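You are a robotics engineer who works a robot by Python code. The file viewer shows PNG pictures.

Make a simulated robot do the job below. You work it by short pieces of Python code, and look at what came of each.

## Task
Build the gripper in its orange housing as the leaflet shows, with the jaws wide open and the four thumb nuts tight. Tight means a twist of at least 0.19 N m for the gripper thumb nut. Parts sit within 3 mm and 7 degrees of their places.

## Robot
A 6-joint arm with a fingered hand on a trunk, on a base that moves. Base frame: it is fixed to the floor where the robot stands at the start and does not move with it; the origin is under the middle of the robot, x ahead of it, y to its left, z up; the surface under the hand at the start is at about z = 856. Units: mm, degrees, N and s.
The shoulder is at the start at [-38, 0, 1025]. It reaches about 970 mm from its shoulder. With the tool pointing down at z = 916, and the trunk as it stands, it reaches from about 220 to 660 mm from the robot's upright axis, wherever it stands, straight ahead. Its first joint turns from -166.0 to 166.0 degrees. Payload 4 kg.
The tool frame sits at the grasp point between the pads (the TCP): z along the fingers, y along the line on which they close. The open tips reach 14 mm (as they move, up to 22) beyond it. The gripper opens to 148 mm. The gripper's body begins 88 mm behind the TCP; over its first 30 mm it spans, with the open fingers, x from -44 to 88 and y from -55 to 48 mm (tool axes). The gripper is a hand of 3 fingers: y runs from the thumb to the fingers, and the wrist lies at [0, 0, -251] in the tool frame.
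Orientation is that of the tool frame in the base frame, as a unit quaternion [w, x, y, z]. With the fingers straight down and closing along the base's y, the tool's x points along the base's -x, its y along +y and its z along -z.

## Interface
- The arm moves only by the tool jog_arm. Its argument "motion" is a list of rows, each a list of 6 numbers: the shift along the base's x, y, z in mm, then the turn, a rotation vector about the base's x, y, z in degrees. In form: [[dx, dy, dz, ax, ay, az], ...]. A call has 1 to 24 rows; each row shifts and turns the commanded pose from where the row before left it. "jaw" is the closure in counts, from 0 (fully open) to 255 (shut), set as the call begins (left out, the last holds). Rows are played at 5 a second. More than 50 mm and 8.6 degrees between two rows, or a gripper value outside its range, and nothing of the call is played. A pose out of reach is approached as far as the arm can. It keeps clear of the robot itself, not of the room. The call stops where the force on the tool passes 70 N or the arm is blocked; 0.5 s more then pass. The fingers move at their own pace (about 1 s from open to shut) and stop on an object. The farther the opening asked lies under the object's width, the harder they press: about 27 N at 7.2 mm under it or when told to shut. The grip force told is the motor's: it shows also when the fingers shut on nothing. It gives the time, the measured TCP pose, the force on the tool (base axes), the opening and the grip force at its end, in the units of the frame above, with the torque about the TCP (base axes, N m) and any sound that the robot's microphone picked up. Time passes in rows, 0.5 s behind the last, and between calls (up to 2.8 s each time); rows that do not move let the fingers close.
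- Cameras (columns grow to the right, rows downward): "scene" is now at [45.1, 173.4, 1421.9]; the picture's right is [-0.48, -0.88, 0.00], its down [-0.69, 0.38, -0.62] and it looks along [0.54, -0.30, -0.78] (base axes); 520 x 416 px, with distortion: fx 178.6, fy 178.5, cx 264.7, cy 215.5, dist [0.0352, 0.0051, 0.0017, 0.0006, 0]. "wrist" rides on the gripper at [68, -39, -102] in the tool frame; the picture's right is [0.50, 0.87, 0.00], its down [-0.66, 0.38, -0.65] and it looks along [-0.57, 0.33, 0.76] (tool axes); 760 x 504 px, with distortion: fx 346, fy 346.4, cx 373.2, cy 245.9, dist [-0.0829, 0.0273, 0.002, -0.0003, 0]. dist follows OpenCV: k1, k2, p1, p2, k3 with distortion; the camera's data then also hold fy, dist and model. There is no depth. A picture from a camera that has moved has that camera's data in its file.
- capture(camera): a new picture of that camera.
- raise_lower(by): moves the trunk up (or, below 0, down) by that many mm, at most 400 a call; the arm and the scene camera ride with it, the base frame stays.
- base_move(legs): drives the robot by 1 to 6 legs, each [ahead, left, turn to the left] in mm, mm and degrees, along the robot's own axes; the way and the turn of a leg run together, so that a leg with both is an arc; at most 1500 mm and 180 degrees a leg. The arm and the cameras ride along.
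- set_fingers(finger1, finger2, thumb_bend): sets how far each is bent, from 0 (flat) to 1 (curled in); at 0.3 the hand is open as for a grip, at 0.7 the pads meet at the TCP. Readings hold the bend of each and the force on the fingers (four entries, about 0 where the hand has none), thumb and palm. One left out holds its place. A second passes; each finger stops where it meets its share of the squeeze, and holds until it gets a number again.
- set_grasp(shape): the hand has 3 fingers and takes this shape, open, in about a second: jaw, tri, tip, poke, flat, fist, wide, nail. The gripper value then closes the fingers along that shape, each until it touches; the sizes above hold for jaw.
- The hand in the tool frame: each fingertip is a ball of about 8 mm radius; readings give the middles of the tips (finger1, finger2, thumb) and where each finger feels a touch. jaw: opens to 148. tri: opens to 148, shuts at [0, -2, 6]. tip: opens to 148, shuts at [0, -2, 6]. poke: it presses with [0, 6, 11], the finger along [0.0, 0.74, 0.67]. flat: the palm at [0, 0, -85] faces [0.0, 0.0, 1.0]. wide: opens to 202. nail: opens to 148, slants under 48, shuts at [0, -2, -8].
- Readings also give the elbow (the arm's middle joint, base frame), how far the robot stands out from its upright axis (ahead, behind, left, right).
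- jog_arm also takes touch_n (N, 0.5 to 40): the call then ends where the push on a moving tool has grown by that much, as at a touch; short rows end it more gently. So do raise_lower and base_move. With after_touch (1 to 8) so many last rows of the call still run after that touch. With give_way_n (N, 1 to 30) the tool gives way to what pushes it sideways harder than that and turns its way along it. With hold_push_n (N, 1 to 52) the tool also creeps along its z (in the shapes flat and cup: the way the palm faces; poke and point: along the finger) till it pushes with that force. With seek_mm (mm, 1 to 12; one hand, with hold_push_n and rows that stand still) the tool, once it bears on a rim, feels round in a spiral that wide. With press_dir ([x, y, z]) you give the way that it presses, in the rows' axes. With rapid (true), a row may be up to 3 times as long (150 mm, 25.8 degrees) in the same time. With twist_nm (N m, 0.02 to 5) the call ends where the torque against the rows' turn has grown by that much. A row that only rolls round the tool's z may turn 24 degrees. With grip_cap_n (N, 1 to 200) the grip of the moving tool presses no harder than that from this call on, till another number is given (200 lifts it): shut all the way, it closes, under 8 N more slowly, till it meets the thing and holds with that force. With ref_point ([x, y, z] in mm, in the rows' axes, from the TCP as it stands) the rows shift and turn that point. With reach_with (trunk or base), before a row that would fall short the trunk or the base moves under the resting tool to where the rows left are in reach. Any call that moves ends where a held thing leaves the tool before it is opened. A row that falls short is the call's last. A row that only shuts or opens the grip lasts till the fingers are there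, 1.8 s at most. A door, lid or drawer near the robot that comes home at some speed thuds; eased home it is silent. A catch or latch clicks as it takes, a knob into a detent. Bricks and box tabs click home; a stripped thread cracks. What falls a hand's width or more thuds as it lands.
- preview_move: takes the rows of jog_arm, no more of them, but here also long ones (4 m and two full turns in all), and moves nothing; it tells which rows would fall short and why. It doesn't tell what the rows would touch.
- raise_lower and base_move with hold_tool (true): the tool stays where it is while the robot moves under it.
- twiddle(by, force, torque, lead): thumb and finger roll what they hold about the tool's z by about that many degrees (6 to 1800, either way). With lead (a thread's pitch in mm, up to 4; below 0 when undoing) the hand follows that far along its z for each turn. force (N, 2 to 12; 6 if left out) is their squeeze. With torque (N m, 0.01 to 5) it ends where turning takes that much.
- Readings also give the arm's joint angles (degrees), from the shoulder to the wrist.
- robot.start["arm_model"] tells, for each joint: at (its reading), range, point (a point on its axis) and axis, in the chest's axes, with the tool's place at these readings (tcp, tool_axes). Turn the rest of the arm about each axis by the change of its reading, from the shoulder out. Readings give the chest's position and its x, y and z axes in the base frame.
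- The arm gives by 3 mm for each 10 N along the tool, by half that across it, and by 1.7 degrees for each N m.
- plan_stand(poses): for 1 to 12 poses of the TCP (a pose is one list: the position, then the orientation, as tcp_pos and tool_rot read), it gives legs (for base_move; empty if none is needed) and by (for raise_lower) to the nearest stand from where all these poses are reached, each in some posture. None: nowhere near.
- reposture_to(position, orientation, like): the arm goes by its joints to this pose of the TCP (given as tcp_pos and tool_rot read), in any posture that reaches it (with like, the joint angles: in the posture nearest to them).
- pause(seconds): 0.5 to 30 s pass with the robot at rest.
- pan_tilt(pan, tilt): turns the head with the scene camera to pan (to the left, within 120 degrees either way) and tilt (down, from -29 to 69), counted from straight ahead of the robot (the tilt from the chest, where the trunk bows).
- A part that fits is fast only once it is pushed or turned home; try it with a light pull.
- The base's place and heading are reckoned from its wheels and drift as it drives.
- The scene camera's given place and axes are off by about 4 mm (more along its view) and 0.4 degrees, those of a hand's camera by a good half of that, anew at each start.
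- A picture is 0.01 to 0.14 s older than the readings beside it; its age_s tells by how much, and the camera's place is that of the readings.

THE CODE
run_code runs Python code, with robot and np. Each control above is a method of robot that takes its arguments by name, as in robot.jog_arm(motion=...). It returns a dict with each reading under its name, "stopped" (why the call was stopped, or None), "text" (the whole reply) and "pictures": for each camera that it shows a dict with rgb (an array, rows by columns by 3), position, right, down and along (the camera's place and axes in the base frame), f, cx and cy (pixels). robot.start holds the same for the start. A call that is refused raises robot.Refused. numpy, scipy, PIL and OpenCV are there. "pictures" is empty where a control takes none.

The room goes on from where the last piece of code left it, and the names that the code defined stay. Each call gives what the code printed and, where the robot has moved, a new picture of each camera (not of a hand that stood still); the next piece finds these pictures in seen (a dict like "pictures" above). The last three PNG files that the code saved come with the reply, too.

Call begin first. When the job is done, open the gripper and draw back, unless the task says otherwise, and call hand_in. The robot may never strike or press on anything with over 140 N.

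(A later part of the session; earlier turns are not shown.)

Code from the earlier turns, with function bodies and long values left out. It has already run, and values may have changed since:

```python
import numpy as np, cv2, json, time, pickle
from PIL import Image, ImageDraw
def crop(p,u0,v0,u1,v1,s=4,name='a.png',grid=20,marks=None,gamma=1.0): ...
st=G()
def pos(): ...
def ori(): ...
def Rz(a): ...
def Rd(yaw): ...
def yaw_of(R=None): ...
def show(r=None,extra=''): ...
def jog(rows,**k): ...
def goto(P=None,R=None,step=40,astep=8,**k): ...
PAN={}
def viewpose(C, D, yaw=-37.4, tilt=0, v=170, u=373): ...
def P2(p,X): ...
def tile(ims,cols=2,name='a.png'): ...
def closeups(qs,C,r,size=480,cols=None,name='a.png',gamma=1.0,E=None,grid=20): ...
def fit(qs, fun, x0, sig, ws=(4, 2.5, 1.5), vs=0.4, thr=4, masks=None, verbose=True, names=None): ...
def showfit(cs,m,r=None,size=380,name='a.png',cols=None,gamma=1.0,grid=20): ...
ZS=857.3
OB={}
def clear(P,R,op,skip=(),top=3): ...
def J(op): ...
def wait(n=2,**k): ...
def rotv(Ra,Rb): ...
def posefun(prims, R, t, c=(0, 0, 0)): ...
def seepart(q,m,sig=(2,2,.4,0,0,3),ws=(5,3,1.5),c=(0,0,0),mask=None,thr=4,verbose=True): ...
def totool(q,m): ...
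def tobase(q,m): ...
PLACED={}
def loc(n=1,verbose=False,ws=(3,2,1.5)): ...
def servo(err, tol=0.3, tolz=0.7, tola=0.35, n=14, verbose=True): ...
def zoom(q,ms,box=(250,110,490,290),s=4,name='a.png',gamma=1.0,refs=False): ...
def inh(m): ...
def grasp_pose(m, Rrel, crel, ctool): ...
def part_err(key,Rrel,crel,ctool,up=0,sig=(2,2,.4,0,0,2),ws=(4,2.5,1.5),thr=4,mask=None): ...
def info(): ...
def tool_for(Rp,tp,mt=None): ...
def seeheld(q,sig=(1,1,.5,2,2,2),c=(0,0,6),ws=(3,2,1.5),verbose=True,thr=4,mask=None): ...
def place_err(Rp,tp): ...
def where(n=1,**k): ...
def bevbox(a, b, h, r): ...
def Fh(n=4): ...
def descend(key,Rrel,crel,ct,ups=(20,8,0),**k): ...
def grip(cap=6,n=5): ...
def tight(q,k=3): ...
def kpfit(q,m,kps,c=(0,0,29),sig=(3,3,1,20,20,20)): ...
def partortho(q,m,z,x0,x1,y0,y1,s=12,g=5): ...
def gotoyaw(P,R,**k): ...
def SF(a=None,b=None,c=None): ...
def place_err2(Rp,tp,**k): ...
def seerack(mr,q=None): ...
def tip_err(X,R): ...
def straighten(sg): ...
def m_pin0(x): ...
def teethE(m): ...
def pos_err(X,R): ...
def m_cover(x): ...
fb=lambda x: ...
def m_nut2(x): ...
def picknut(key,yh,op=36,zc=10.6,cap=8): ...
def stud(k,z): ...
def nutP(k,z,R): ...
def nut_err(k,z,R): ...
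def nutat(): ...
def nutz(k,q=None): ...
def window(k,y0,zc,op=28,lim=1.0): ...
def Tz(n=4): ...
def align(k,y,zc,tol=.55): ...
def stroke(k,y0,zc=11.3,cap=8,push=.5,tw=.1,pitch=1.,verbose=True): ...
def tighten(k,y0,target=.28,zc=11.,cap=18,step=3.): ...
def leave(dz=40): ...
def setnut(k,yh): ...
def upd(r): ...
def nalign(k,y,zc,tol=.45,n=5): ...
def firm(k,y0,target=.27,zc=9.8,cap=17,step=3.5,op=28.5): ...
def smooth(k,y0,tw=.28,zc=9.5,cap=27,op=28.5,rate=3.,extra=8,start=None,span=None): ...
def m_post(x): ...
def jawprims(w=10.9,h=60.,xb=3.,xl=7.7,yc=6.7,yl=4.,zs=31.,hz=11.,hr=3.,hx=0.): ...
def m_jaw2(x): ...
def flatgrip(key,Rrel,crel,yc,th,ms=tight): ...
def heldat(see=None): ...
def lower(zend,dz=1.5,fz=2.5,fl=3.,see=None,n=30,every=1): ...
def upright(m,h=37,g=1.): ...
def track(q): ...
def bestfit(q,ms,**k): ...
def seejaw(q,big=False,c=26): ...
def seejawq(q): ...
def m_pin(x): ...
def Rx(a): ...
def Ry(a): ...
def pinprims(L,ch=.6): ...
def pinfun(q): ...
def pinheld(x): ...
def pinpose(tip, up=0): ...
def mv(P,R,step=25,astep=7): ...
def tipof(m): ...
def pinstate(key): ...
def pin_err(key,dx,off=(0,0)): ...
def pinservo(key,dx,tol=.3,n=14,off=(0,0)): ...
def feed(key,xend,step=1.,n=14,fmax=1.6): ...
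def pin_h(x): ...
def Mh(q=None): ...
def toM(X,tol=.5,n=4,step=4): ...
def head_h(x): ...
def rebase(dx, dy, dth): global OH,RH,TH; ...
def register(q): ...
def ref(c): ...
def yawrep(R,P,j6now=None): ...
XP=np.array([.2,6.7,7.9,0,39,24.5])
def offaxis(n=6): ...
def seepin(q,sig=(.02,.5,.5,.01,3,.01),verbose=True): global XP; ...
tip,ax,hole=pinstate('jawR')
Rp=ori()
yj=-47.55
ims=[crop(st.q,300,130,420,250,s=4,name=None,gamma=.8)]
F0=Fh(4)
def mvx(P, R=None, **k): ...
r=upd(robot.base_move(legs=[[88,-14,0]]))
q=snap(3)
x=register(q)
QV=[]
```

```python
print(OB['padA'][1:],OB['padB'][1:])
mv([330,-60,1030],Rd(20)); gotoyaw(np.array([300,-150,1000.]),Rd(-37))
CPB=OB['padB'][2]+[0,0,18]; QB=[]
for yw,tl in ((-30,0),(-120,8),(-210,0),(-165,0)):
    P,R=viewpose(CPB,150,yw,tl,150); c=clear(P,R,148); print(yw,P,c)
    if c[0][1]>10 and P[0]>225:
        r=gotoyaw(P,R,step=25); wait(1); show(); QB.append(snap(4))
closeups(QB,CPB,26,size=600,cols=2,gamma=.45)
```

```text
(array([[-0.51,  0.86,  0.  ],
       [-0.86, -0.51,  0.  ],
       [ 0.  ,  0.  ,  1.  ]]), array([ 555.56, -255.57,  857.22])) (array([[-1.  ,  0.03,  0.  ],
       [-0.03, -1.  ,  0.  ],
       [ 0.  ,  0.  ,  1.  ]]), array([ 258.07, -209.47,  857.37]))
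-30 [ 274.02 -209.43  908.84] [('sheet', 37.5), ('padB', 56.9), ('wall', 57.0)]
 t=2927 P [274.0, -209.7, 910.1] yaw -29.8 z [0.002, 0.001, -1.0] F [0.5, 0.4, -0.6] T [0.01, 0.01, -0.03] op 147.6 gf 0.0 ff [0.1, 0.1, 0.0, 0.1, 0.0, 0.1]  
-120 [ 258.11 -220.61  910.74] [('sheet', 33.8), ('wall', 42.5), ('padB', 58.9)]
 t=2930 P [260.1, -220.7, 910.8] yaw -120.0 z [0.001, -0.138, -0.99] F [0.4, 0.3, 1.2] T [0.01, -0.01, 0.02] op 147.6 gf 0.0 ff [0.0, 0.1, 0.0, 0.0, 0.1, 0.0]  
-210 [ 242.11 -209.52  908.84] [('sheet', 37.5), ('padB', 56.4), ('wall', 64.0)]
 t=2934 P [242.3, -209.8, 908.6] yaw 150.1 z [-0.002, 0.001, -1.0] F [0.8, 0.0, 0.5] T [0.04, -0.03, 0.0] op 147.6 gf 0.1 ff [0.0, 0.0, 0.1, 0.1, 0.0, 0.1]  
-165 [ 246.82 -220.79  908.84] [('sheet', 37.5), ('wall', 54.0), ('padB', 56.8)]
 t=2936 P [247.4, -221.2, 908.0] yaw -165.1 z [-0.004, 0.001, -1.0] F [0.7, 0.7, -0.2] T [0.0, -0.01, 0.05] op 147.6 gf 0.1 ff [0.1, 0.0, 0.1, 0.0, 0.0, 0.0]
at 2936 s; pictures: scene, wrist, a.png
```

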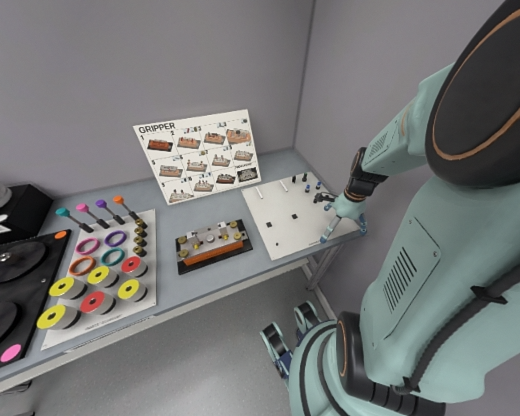

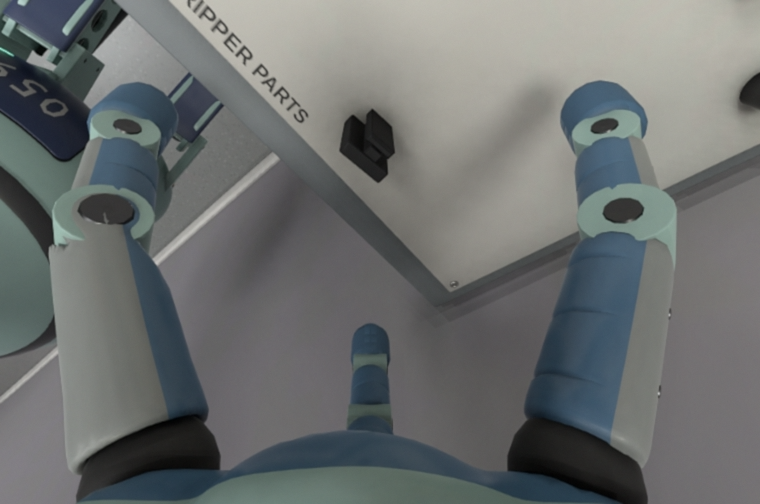

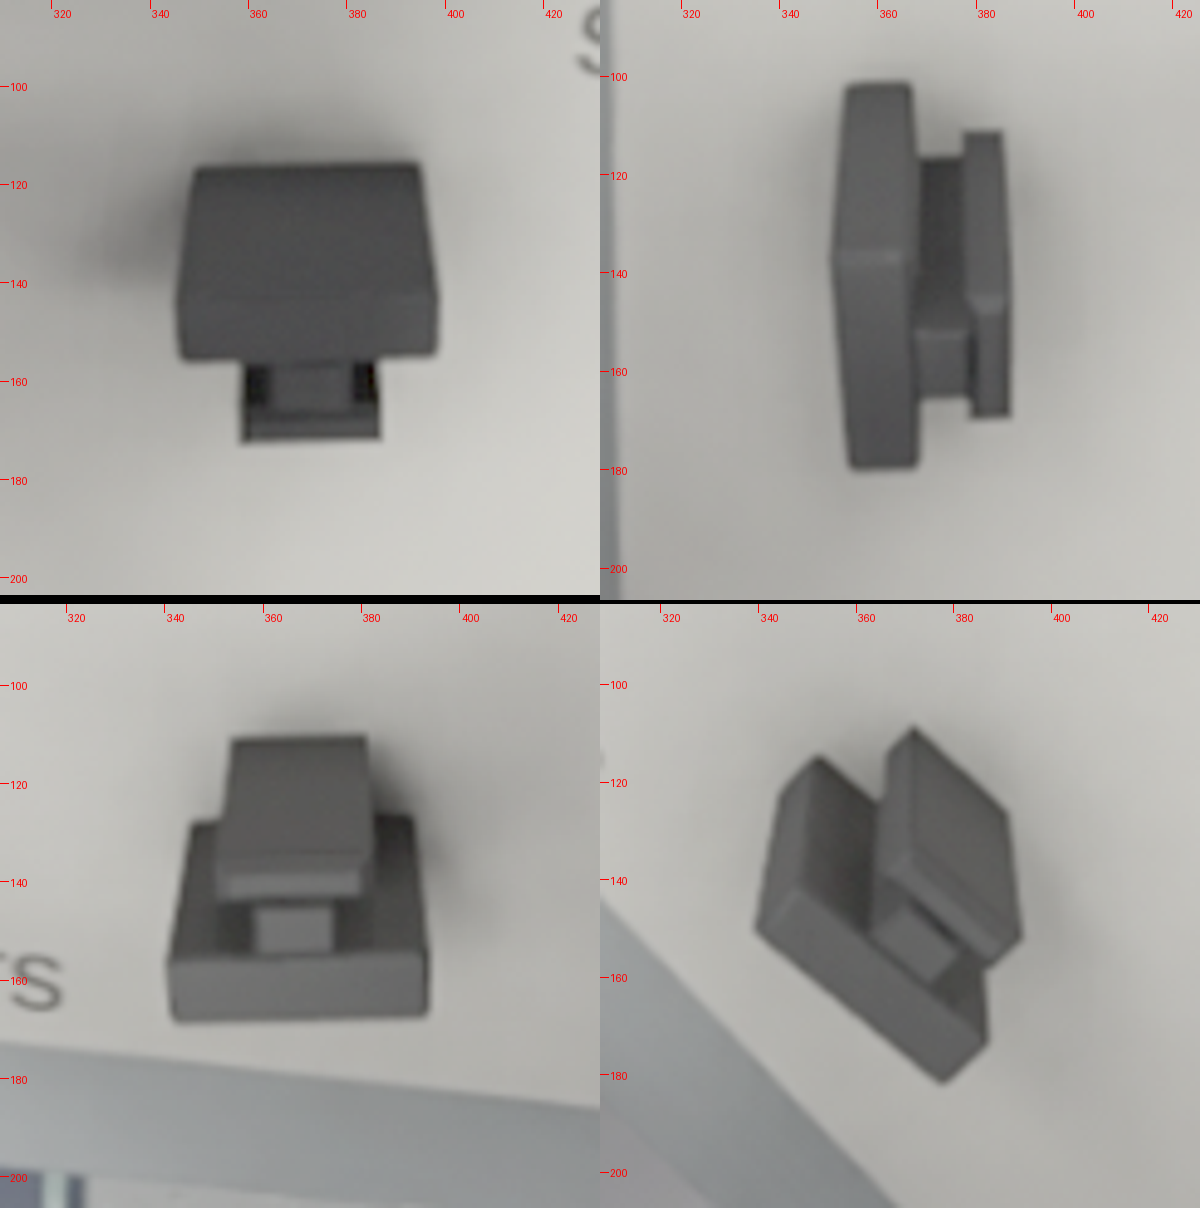

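```python
def padprims(t=6.,w=10.6,h=28.,nx=4.5,ny=3.2,tx=8.,ty=6.,ch=1.3):
    return [('b',[0,-w,0],[t,w,h],(2,6,6)),('b',[-nx,-ny,0],[0,ny,h],(2,0,0)),('b',[-tx,-ty,0],[-nx,ty,h-ch],(1,4,6))]
def m_pad2(x): return padprims(*x[4:]),Rz(x[3]),np.array(x[:3])
xb,cs=fit(QB,m_pad2,[258.1,-209.5,ZS,181.5,6,10.6,28,4.5,3.2,8,6,1.3],[3,3,.3,2,.5,.5,1.5,.7,.5,.7,.5,.7],ws=(6,4,2,1.5),vs=.5,thr=3)
showfit(cs,m_pad2(xb),size=500,cols=2,gamma=.5,name='b.png')
ims=[]
for k,box in ((9,(380,30,620,200)),(10,(260,30,620,280)),(11,(220,20,560,280)),(12,(220,20,560,280))):
    ims.append(Image.fromarray(PAN[k]['rgb']).rotate(180))
tile(ims,2,'a.png')
```

```text
fit  [ 258.63 -208.96  857.26  181.48    6.22   10.8    28.53    4.37    3.33    8.15    6.27    1.04] +- [0.26 0.26 0.28 0.16 0.07 0.04 0.16 0.07 0.07 0.07 0.04 0.17] n=213 in=178 med=0.16
at 2936 s; pictures: b.png, a.png
```

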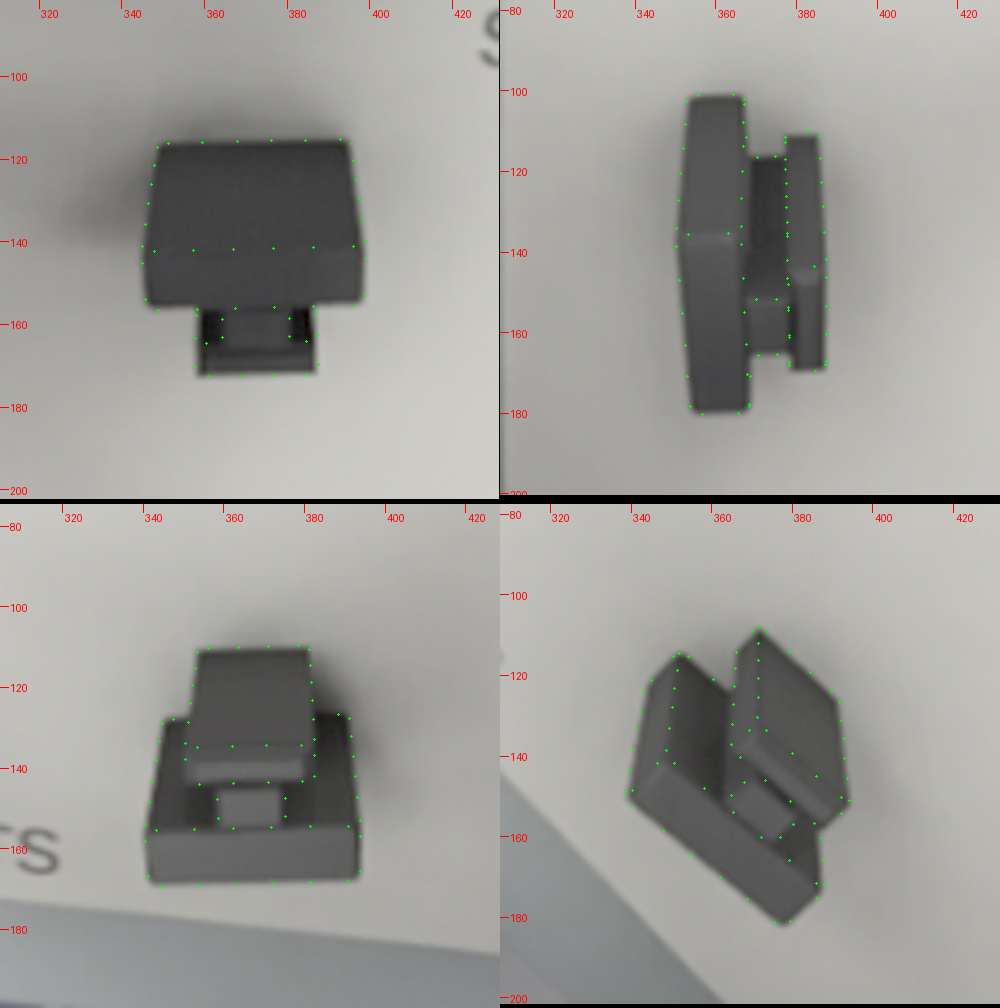

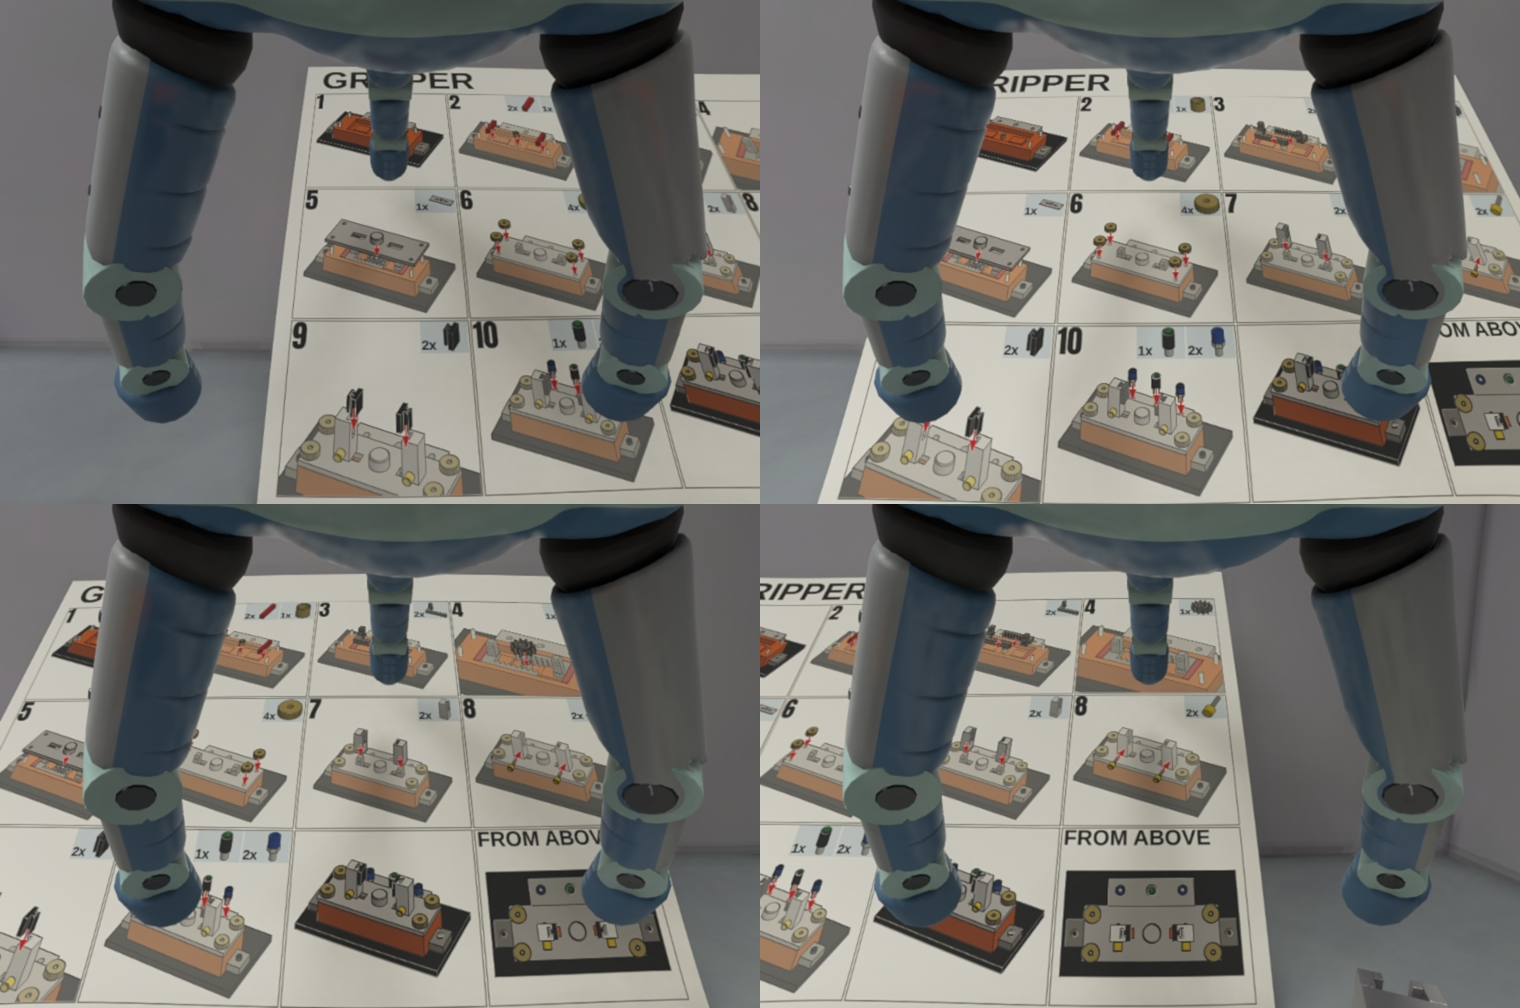

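```python
PAD=[('b',[0,-10.8,0],[6.2,10.8,28.5],(2,6,6)),('b',[-4.37,-3.33,0],[0,3.33,28.5],(2,0,0)),('b',[-8.15,-6.27,.9],[-4.37,6.27,27.5],(1,4,6))]
OB['padB']=(PAD,Rz(xb[3]),np.array([xb[0],xb[1],ZS])); OB['padA']=(PAD,OB['padA'][1],OB['padA'][2])
ZG=21.5; CREL=(6.2,0,ZG)
src='''
def setpair(th):
    for i in range(4):
        SF(.697,.697,th); t=np.array(st.r['fingertips'])
        if abs(t[0,0])<9.5 and abs(t[1,0])<9.5 and abs(t[2,1]-(-8-(.7-th)*185))<2.5: break
    wait(1); info()
def padapproach(key):
    P,R=grasp_pose(OB[key],Rd(-90),CREL,(0,-5.7,6)); print(P,yawrep(R,P),clear(P,R,(1,1,44),skip=(key,),top=4))
    mv([pos()[0],pos()[1],max(pos()[2],965)],None); wait(4,jaw=J(36),grip_cap_n=8)
    r=gotoyaw(P+[0,0,75],R); assert not r['stopped']
    setpair(.575)
    mv(P+[0,0,32],R,step=12); wait(1)
    q=snap(2); m=seepart(q,OB[key],sig=(3,3,.3,0,0,4),ws=(8,4,2,1.5),mask=tight(q)); print(m[2]-OB[key][2]); OB[key]=m; zoom(q,[m],box=(290,100,450,260),s=5,gamma=.6,name='b.png')
    descend(key,Rd(-90),CREL,(0,-5.7,6),ups=(20,10,4,0),sig=(2,2,.3,0,0,2),mask=tight)
    info(); print(totool(st.q,st.m)[2]); zoom(st.q,[st.m],box=(290,120,450,280),s=5,gamma=.6)
'''
open('lib26.py','w').write(src); exec(src)
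padapproach('padB')
```

```text
[ 246.74 -209.27  884.8 ] (-268.5155298411813, np.float64(141.53015226251415)) [('sheet', 13.5), ('wall', 50.2), ('hold1', 102.5), ('hold2', 129.9)]
   tips [[9.3, 4.5, 6.7], [-9.2, 5.3, 6.0], [0.2, -32.4, 5.8]] touch None op 23.0 gf 0.0 ff [0.1, 0.1, 0.0, 0.0, 0.1, 0.0] F [-0.21, 0.24, -0.41]
  fit  [0.02 0.11 0.02 0.   0.   0.66] +- [0.06 0.15 0.27 0.   0.   0.33] n=50 in=40 med=0.22
[0.02 0.11 0.02]
  servo [1.23, 1.05, 0.19] left [ 0.19 -0.04  0.18 -0.1  -0.13 -0.08]
   tips [[9.3, 4.5, 6.7], [-9.2, 5.3, 6.0], [0.2, -32.4, 5.8]] touch None op 23.0 gf 0.0 ff [0.1, 0.1, 0.0, 0.0, 0.0, 0.0] F [0.0, 0.0, 0.2]
[  0.11 -12.15  27.3 ]
at 2952 s; pictures: scene, wrist, b.png, a.png
```

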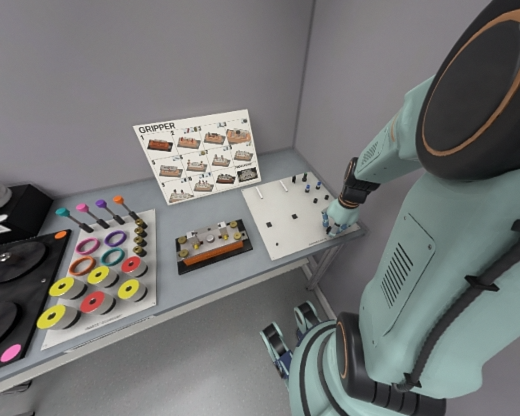

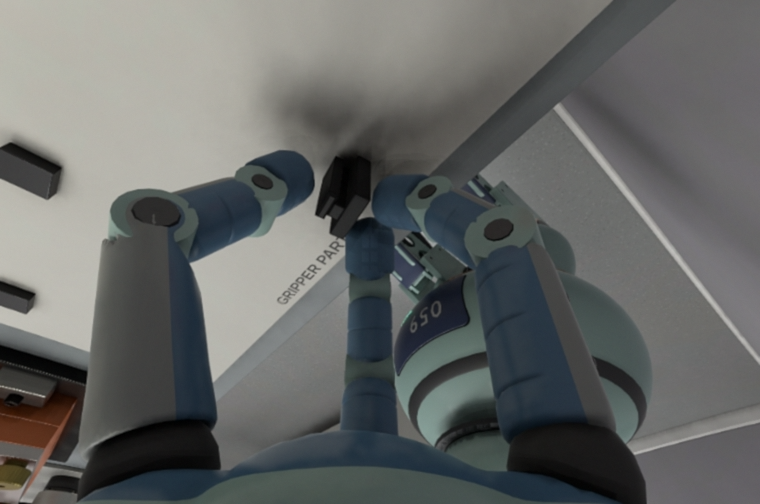

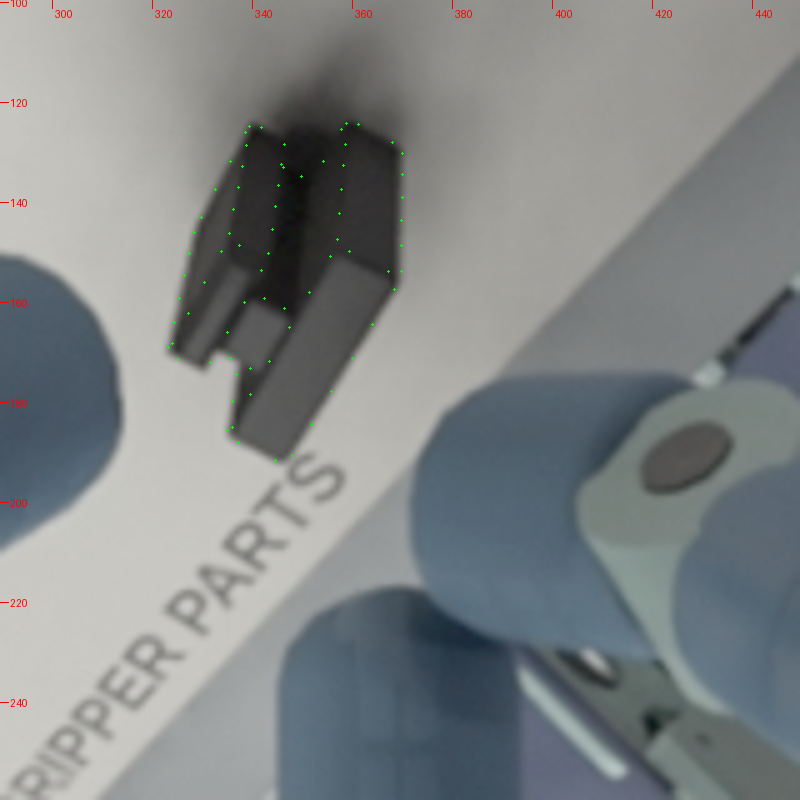

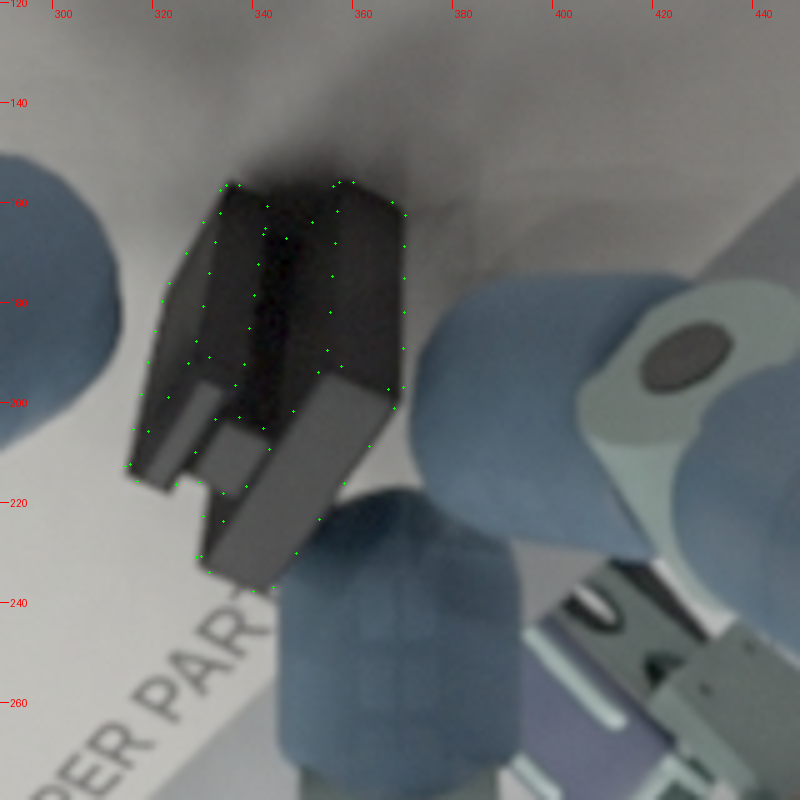

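```python
src='''
def seepad(q,big=False,v=True):
    return seeheld(q,sig=(2,2,1,5,5,5) if big else (.7,.7,.4,2,2,2),c=(0,0,ZG),ws=(8,4,2,1.5) if big else (3,2,1.5),mask=tight(q),thr=4,verbose=v)
def padgrip(key):
    SF(.703,.703,.585); wait(1); info(); yf=np.mean(np.array(st.r['fingertips'])[:2,1])-8
    servo(part_err(key,Rd(-90),CREL,(0,yf-.1,6),sig=(1,1,.3,0,0,2),mask=tight),tol=.45,tolz=.7,tola=.6,n=8); m=st.m; print(yf,totool(st.q,m)[2])
    SF(c=.603); info(); SF(.706,.706,.637); wait(2); info()
    q=snap(2); st.held=totool(q,m); m=seepad(q,True); print(st.held[2],st.held[1][:,2]); zoom(q,[m],box=(290,120,450,280),s=5,gamma=.6,name='b.png')
    assert st.r['finger forces'][4]>1.5
    OB.pop(key); r=jog([[0,0,2]]*3); wait(2); info()
    q=snap(3); m=seepad(q,True); m=seepad(q); print(st.held[2],st.held[1]); zoom(q,[m],box=(290,120,450,280),s=5,gamma=.6)
'''
open('lib27.py','w').write(src); exec(src)
padgrip('padB')
```

```text
tips [[7.3, 4.5, 6.2], [-6.7, 4.6, 5.9], [-0.1, -29.5, 6.8]] touch None op 20.1 gf 0.1 ff [0.1, 0.0, 0.0, 0.0, 0.1, 0.0] F [-0.05, -0.03, -0.23]
  servo [2.31, 0.32] left [ 0.32 -0.01 -0.07  0.06  0.29 -0.47]
-3.45 [ 0.08 -9.93 27.62]
   tips [[7.3, 4.5, 6.2], [-6.7, 4.6, 5.9], [0.3, -26.2, 6.0]] touch None op 16.4 gf 0.0 ff [0.1, 0.0, 0.0, 0.0, 0.1, 0.1] F [0.23, -0.02, 0.14]
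   tips [[6.8, 5.2, 5.9], [-7.8, 4.9, 5.3], [0.4, -21.5, 6.9]] touch [[6.0, 0.2, 6.0], [-6.6, -1.1, 6.0], [-0.1, -15.6, 6.0]] op 12.6 gf 7.0 ff [3.7, 3.3, 0.0, 0.1, 5.9, 0.0] F [0.07, 0.28, -0.04]
  fit  [-1.83  0.85 -0.76 -1.48  1.77  0.73] +- [0.15 0.32 0.56 0.36 0.36 0.55] n=29 in=23 med=0.25
[-0.44 -7.24 28.64] [-0.02 -0.04 -1.  ]
   tips [[6.8, 5.2, 5.9], [-7.8, 4.9, 5.3], [0.4, -21.5, 6.9]] touch [[5.7, 0.2, 5.9], [-6.3, -0.7, 6.5], [0.1, -16.1, 6.3]] op 12.6 gf 6.8 ff [3.8, 3.3, 0.1, 0.0, 5.9, 0.0] F [-0.5, -0.1, 0.46]
  fit  [-0.23  0.35 -0.61  0.06 -0.25 -0.53] +- [0.15 0.3  0.51 0.33 0.32 0.52] n=35 in=25 med=0.20
  fit  [-0.03  0.04 -0.08 -0.   -0.09 -0.16] +- [0.1  0.19 0.32 0.3  0.31 0.5 ] n=36 in=24 med=0.22
[-0.85 -7.12 29.33] [[-0.01  1.   -0.02]
 [ 1.    0.01 -0.03]
 [-0.03 -0.02 -1.  ]]
at 2958 s; pictures: scene, wrist, b.png, a.png
```

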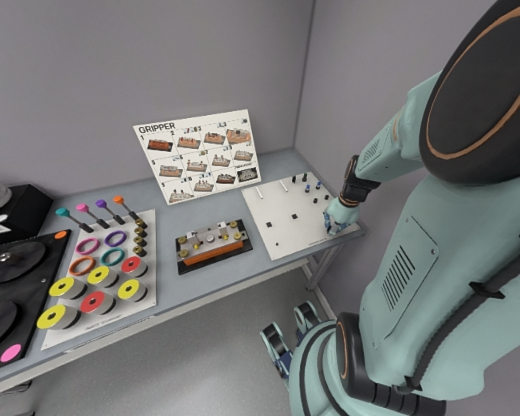

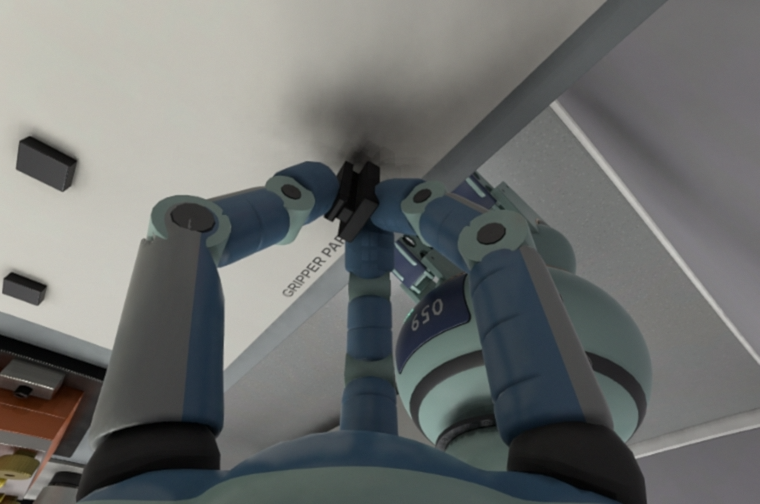

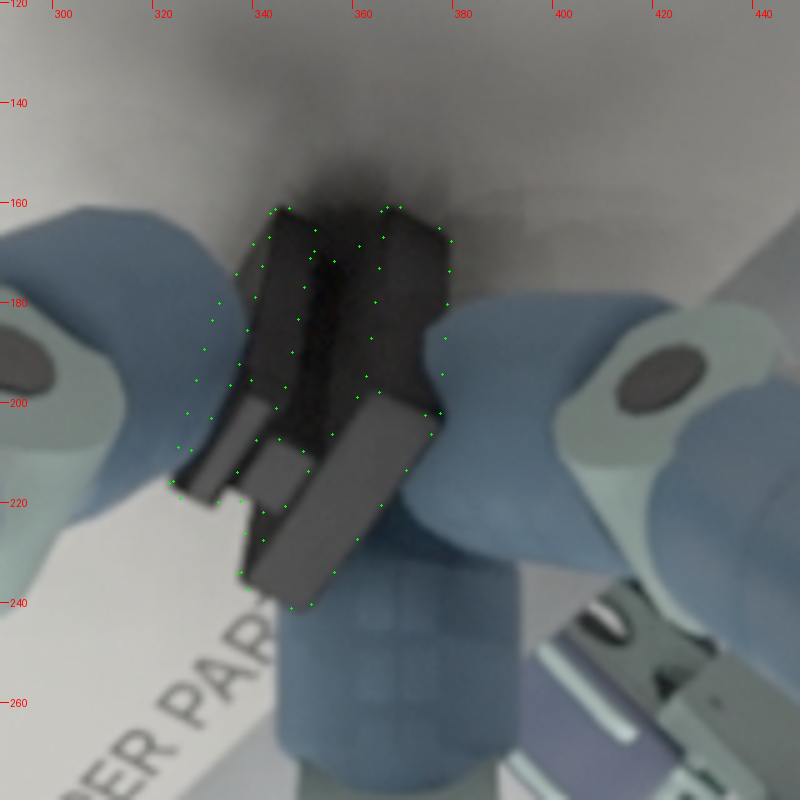

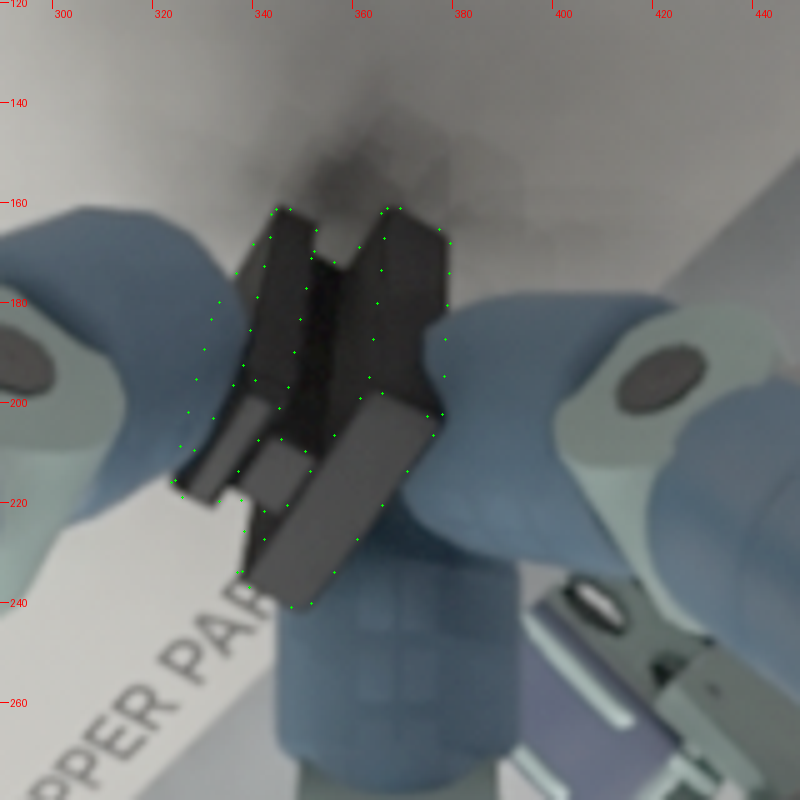

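```python
src='''
def anchor(z=28.2):
    p,R,t=st.held; d=t-CPt; st.held=(p,R,CPt+d*(z-CPt[2])/d[2])
def padtarget(mj,up): return mj[1],mj[2]+mj[1]@[11.58,0,60+up]
def padstate(key):
    q=loc(); st.q=q; anchor(st.az); m=seeheld(q,sig=(.5,.5,.1,1.5,1.5,1.5),c=(0,0,10),ws=(3,2,1.5),mask=tight(q),thr=4,verbose=False); st.m=m
    mk=tight(q); pm=np.zeros(mk.shape,np.uint8)
    for p in PAD:
        X=np.array([[a,b,c] for a in (p[1][0],p[2][0]) for b in (p[1][1],p[2][1]) for c in (p[1][2],p[2][2])])@m[1].T+m[2]
        cv2.fillConvexPoly(pm,cv2.convexHull(P2(q,X).round().astype(np.int32)),1)
    mk=mk|(cv2.dilate(pm,np.ones((5,5),np.uint8))>0)
    mj=seepart(q,PLACED[key],sig=(.5,.5,.1,.3,.3,1),c=(0,0,60),mask=mk,ws=(4,2,1.5),thr=3,verbose=False); st.mj=mj
    return m,mj
def pad_err(key,up):
    def err():
        m,mj=padstate(key); Rp,tp=padtarget(mj,up); P,R=tool_for(Rp,tp); return P-st.q['P'],rotv(R,st.q['R'])
    return err
def padrel():
    m,mj=st.m,st.mj; R=mj[1].T@m[1]; return 'rel %s rot %s'%(mj[1].T@(m[2]-mj[2])-[11.58,0,60],rotv(R,np.eye(3)))
'''
open('lib28.py','w').write(src); exec(src)
st.az=28.2; anchor(); r=jog([[3,3,12]]*10); assert not r['stopped']
Rp_,tp_=padtarget(PLACED['jawR'],14); P,R=tool_for(Rp_,tp_); print(b2h(P),yaw_of(R),clear(P,R,(1,1,28)))
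r=gotoyaw(np.array([330,-60,1030.]),Rd(-140),step=25); r=gotoyaw(P+[0,0,20],R,step=25); mv(P,R,step=10); wait(1); info()
padstate('jawR'); print(inh(st.mj),padrel()); zoom(st.q,[st.m,st.mj],box=(290,90,450,280),s=5,gamma=.6)
```

```text
[ -0.07 -27.05 109.53] -6.538577272101419 [('jawR', 28.6), ('jawL', 58.8), ('rackR', 69.0)]
   tips [[6.3, 4.9, 5.5], [-8.2, 4.1, 6.5], [0.4, -21.5, 6.9]] touch [[6.4, 0.1, 5.1], [-6.6, -0.8, 6.1], [0.0, -15.9, 7.2]] op 12.6 gf 6.9 ff [3.8, 3.4, 0.1, 0.0, 6.0, 0.1] F [-0.06, 0.24, 0.06]
h [  0.54 -47.11   7.58] yaw 89.84 tilt [0.2  0.18] rel [-2.21  0.37 14.35] rot [-1.41  0.45 -0.97]
at 2969 s; pictures: scene, wrist, a.png
```

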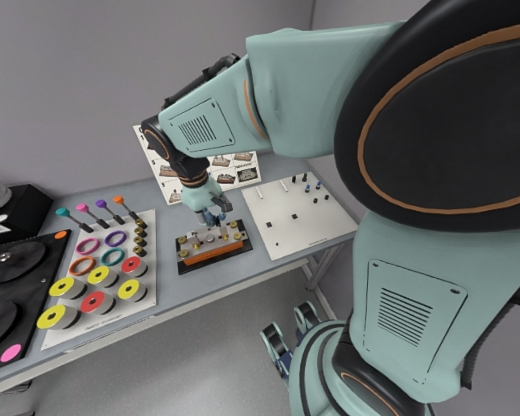

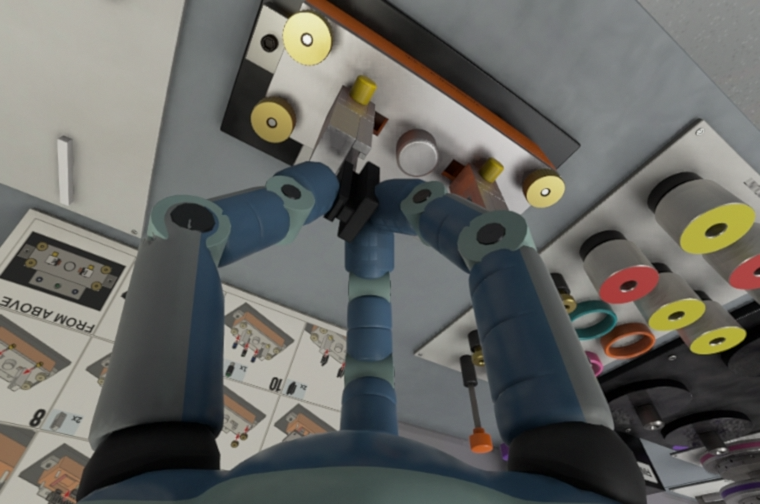

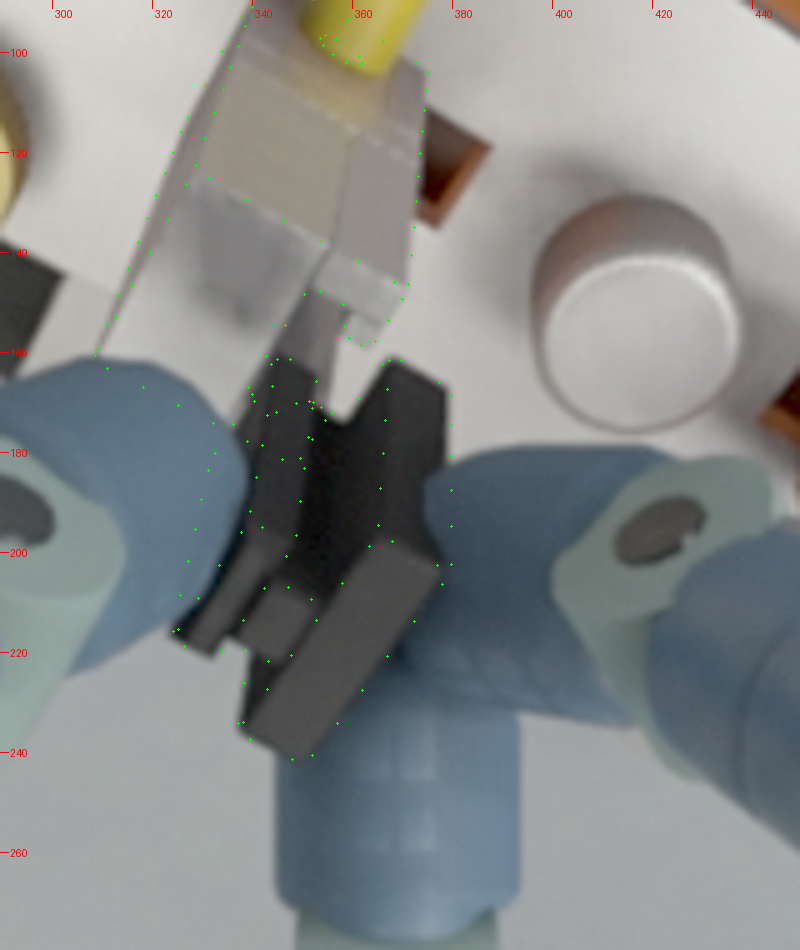

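```python
st.az=28.7; PLACED['jawR']=st.mj
servo(pad_err('jawR',2.2),tol=.3,tolz=.7,tola=.7); print(inh(st.mj),padrel()); zoom(st.q,[st.m,st.mj],box=(290,110,450,280),s=5,gamma=.6,name='b.png')
r=jog([[0,0,-1.3]]*4+[[0,0,-2.3]]*3,touch_n=2); show(); info()
padstate('jawR'); print(inh(st.mj),padrel()); zoom(st.q,[st.m,st.mj],box=(290,110,450,280),s=5,gamma=.6)
```

```text
servo [1.95, 1.33, 0.27] left [-0.2  -0.18  0.14 -0.16 -0.   -0.12]
h [  0.53 -47.14   7.6 ] yaw 89.77 tilt [0.52 0.15] rel [ 0.29 -0.19  2.04] rot [ 0.02 -0.16  0.12]
 t=2972 P [398.7, 160.3, 988.1] yaw -5.6 z [-0.013, -0.019, -1.0] F [0.9, -0.1, 0.6] T [-0.01, -0.05, -0.02] op 10.0 gf 4.3 ff [2.4, 2.3, 0.0, 0.1, 4.4, 0.0]  
   tips [[5.2, 4.0, 5.1], [-7.9, 3.8, 6.2], [-0.5, -20.1, 6.4]] touch [[5.7, -1.1, 7.0], [-6.7, -0.9, 5.9], [0.0, -16.1, 5.8]] op 10.0 gf 4.3 ff [2.4, 2.3, 0.0, 0.1, 4.4, 0.0] F [0.9, -0.1, 0.6]
h [  0.51 -47.04   7.58] yaw 89.71 tilt [0.05 0.43] rel [  0.5   -0.53 -10.33] rot [ 0.76  1.04 -0.19]
at 2972 s; pictures: scene, wrist, b.png, a.png
```

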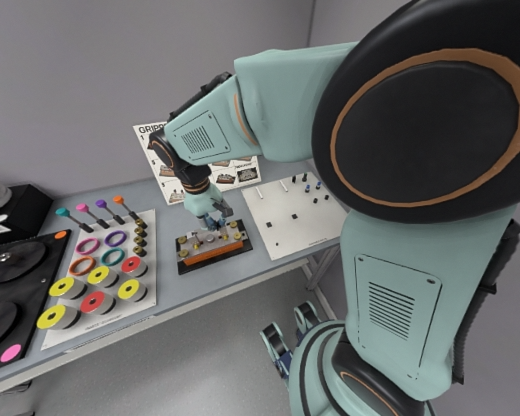

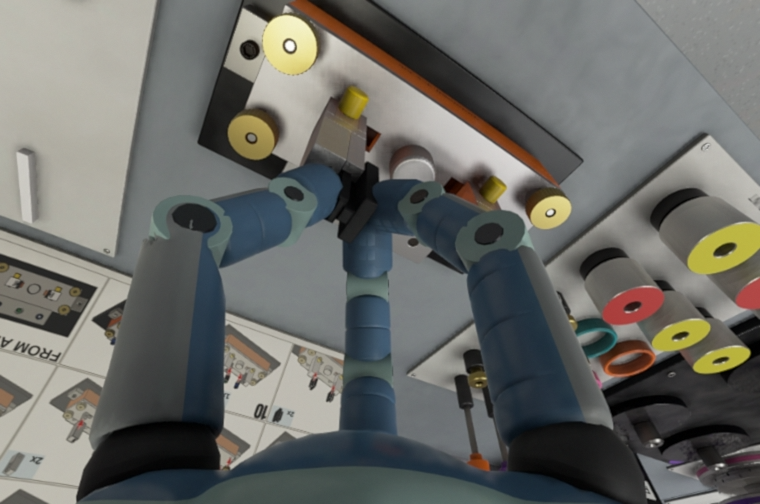

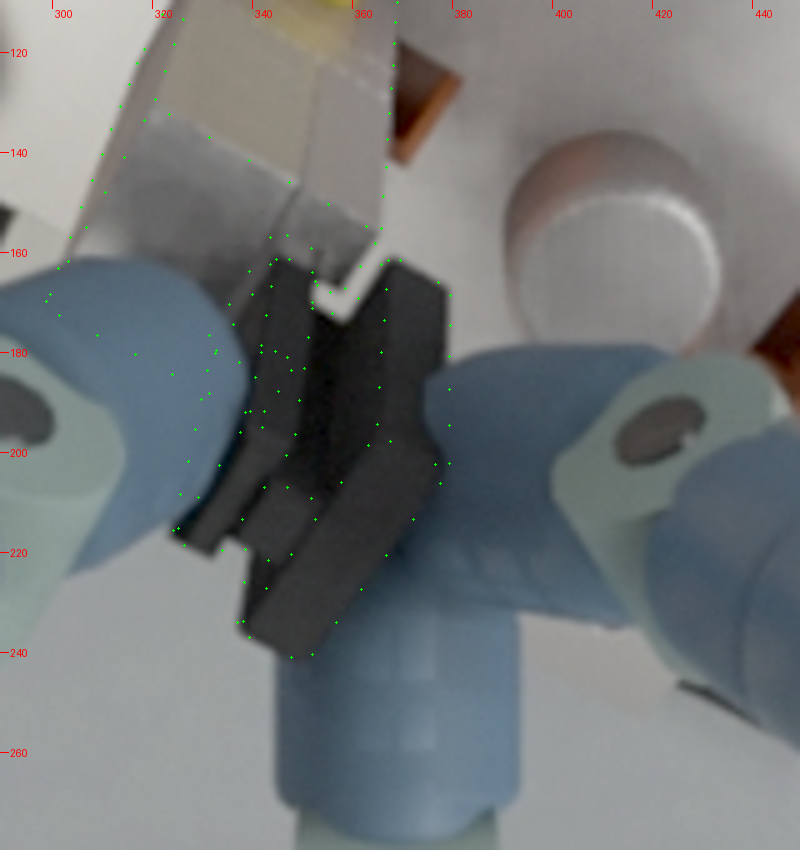

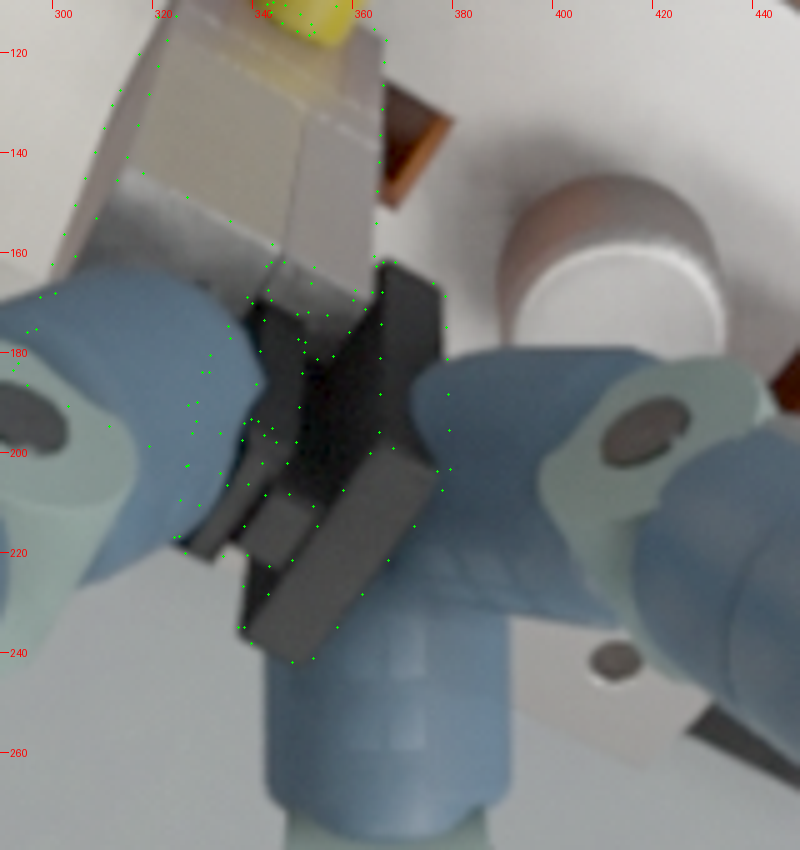

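```python
import time,inspect,glob
info()
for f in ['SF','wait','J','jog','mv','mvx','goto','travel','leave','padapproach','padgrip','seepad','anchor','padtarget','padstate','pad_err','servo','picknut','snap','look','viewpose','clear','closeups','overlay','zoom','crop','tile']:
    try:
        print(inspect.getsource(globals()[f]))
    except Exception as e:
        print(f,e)
```

```text
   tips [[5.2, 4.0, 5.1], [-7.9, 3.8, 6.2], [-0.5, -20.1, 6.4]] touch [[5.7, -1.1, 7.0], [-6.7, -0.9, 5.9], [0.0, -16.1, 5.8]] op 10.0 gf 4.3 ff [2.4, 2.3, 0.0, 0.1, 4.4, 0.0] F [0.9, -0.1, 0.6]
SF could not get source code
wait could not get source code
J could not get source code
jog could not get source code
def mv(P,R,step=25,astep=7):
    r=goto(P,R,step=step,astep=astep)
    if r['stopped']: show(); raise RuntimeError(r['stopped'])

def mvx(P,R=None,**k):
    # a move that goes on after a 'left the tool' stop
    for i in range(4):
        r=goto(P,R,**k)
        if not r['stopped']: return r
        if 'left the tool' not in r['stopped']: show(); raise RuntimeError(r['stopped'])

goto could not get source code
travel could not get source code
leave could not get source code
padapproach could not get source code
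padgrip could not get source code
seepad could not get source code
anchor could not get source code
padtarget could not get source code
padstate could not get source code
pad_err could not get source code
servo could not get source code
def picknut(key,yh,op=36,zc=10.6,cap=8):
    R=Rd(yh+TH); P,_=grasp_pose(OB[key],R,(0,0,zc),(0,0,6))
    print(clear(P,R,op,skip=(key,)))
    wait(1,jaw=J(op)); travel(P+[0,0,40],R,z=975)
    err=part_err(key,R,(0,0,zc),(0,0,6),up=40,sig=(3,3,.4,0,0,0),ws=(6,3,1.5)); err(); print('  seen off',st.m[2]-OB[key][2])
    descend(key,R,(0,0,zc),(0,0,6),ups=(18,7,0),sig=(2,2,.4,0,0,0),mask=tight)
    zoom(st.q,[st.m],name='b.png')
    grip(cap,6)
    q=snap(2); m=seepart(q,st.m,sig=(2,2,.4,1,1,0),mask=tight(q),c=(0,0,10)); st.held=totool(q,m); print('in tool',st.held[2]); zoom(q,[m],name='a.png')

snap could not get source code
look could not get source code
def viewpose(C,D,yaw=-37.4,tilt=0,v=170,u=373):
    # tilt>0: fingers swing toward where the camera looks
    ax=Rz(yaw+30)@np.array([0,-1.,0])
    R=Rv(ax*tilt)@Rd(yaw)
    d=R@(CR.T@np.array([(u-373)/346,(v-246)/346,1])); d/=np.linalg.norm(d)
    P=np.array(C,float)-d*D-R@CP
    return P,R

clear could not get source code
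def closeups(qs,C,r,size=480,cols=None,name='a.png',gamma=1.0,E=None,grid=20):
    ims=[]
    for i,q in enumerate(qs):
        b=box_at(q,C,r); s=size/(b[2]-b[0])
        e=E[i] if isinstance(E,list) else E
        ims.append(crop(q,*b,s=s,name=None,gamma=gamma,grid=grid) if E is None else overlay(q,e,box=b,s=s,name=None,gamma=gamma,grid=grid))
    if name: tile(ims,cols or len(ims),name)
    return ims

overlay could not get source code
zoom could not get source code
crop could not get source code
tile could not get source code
at 2972 s; pictures: none, as the robot has not moved
```

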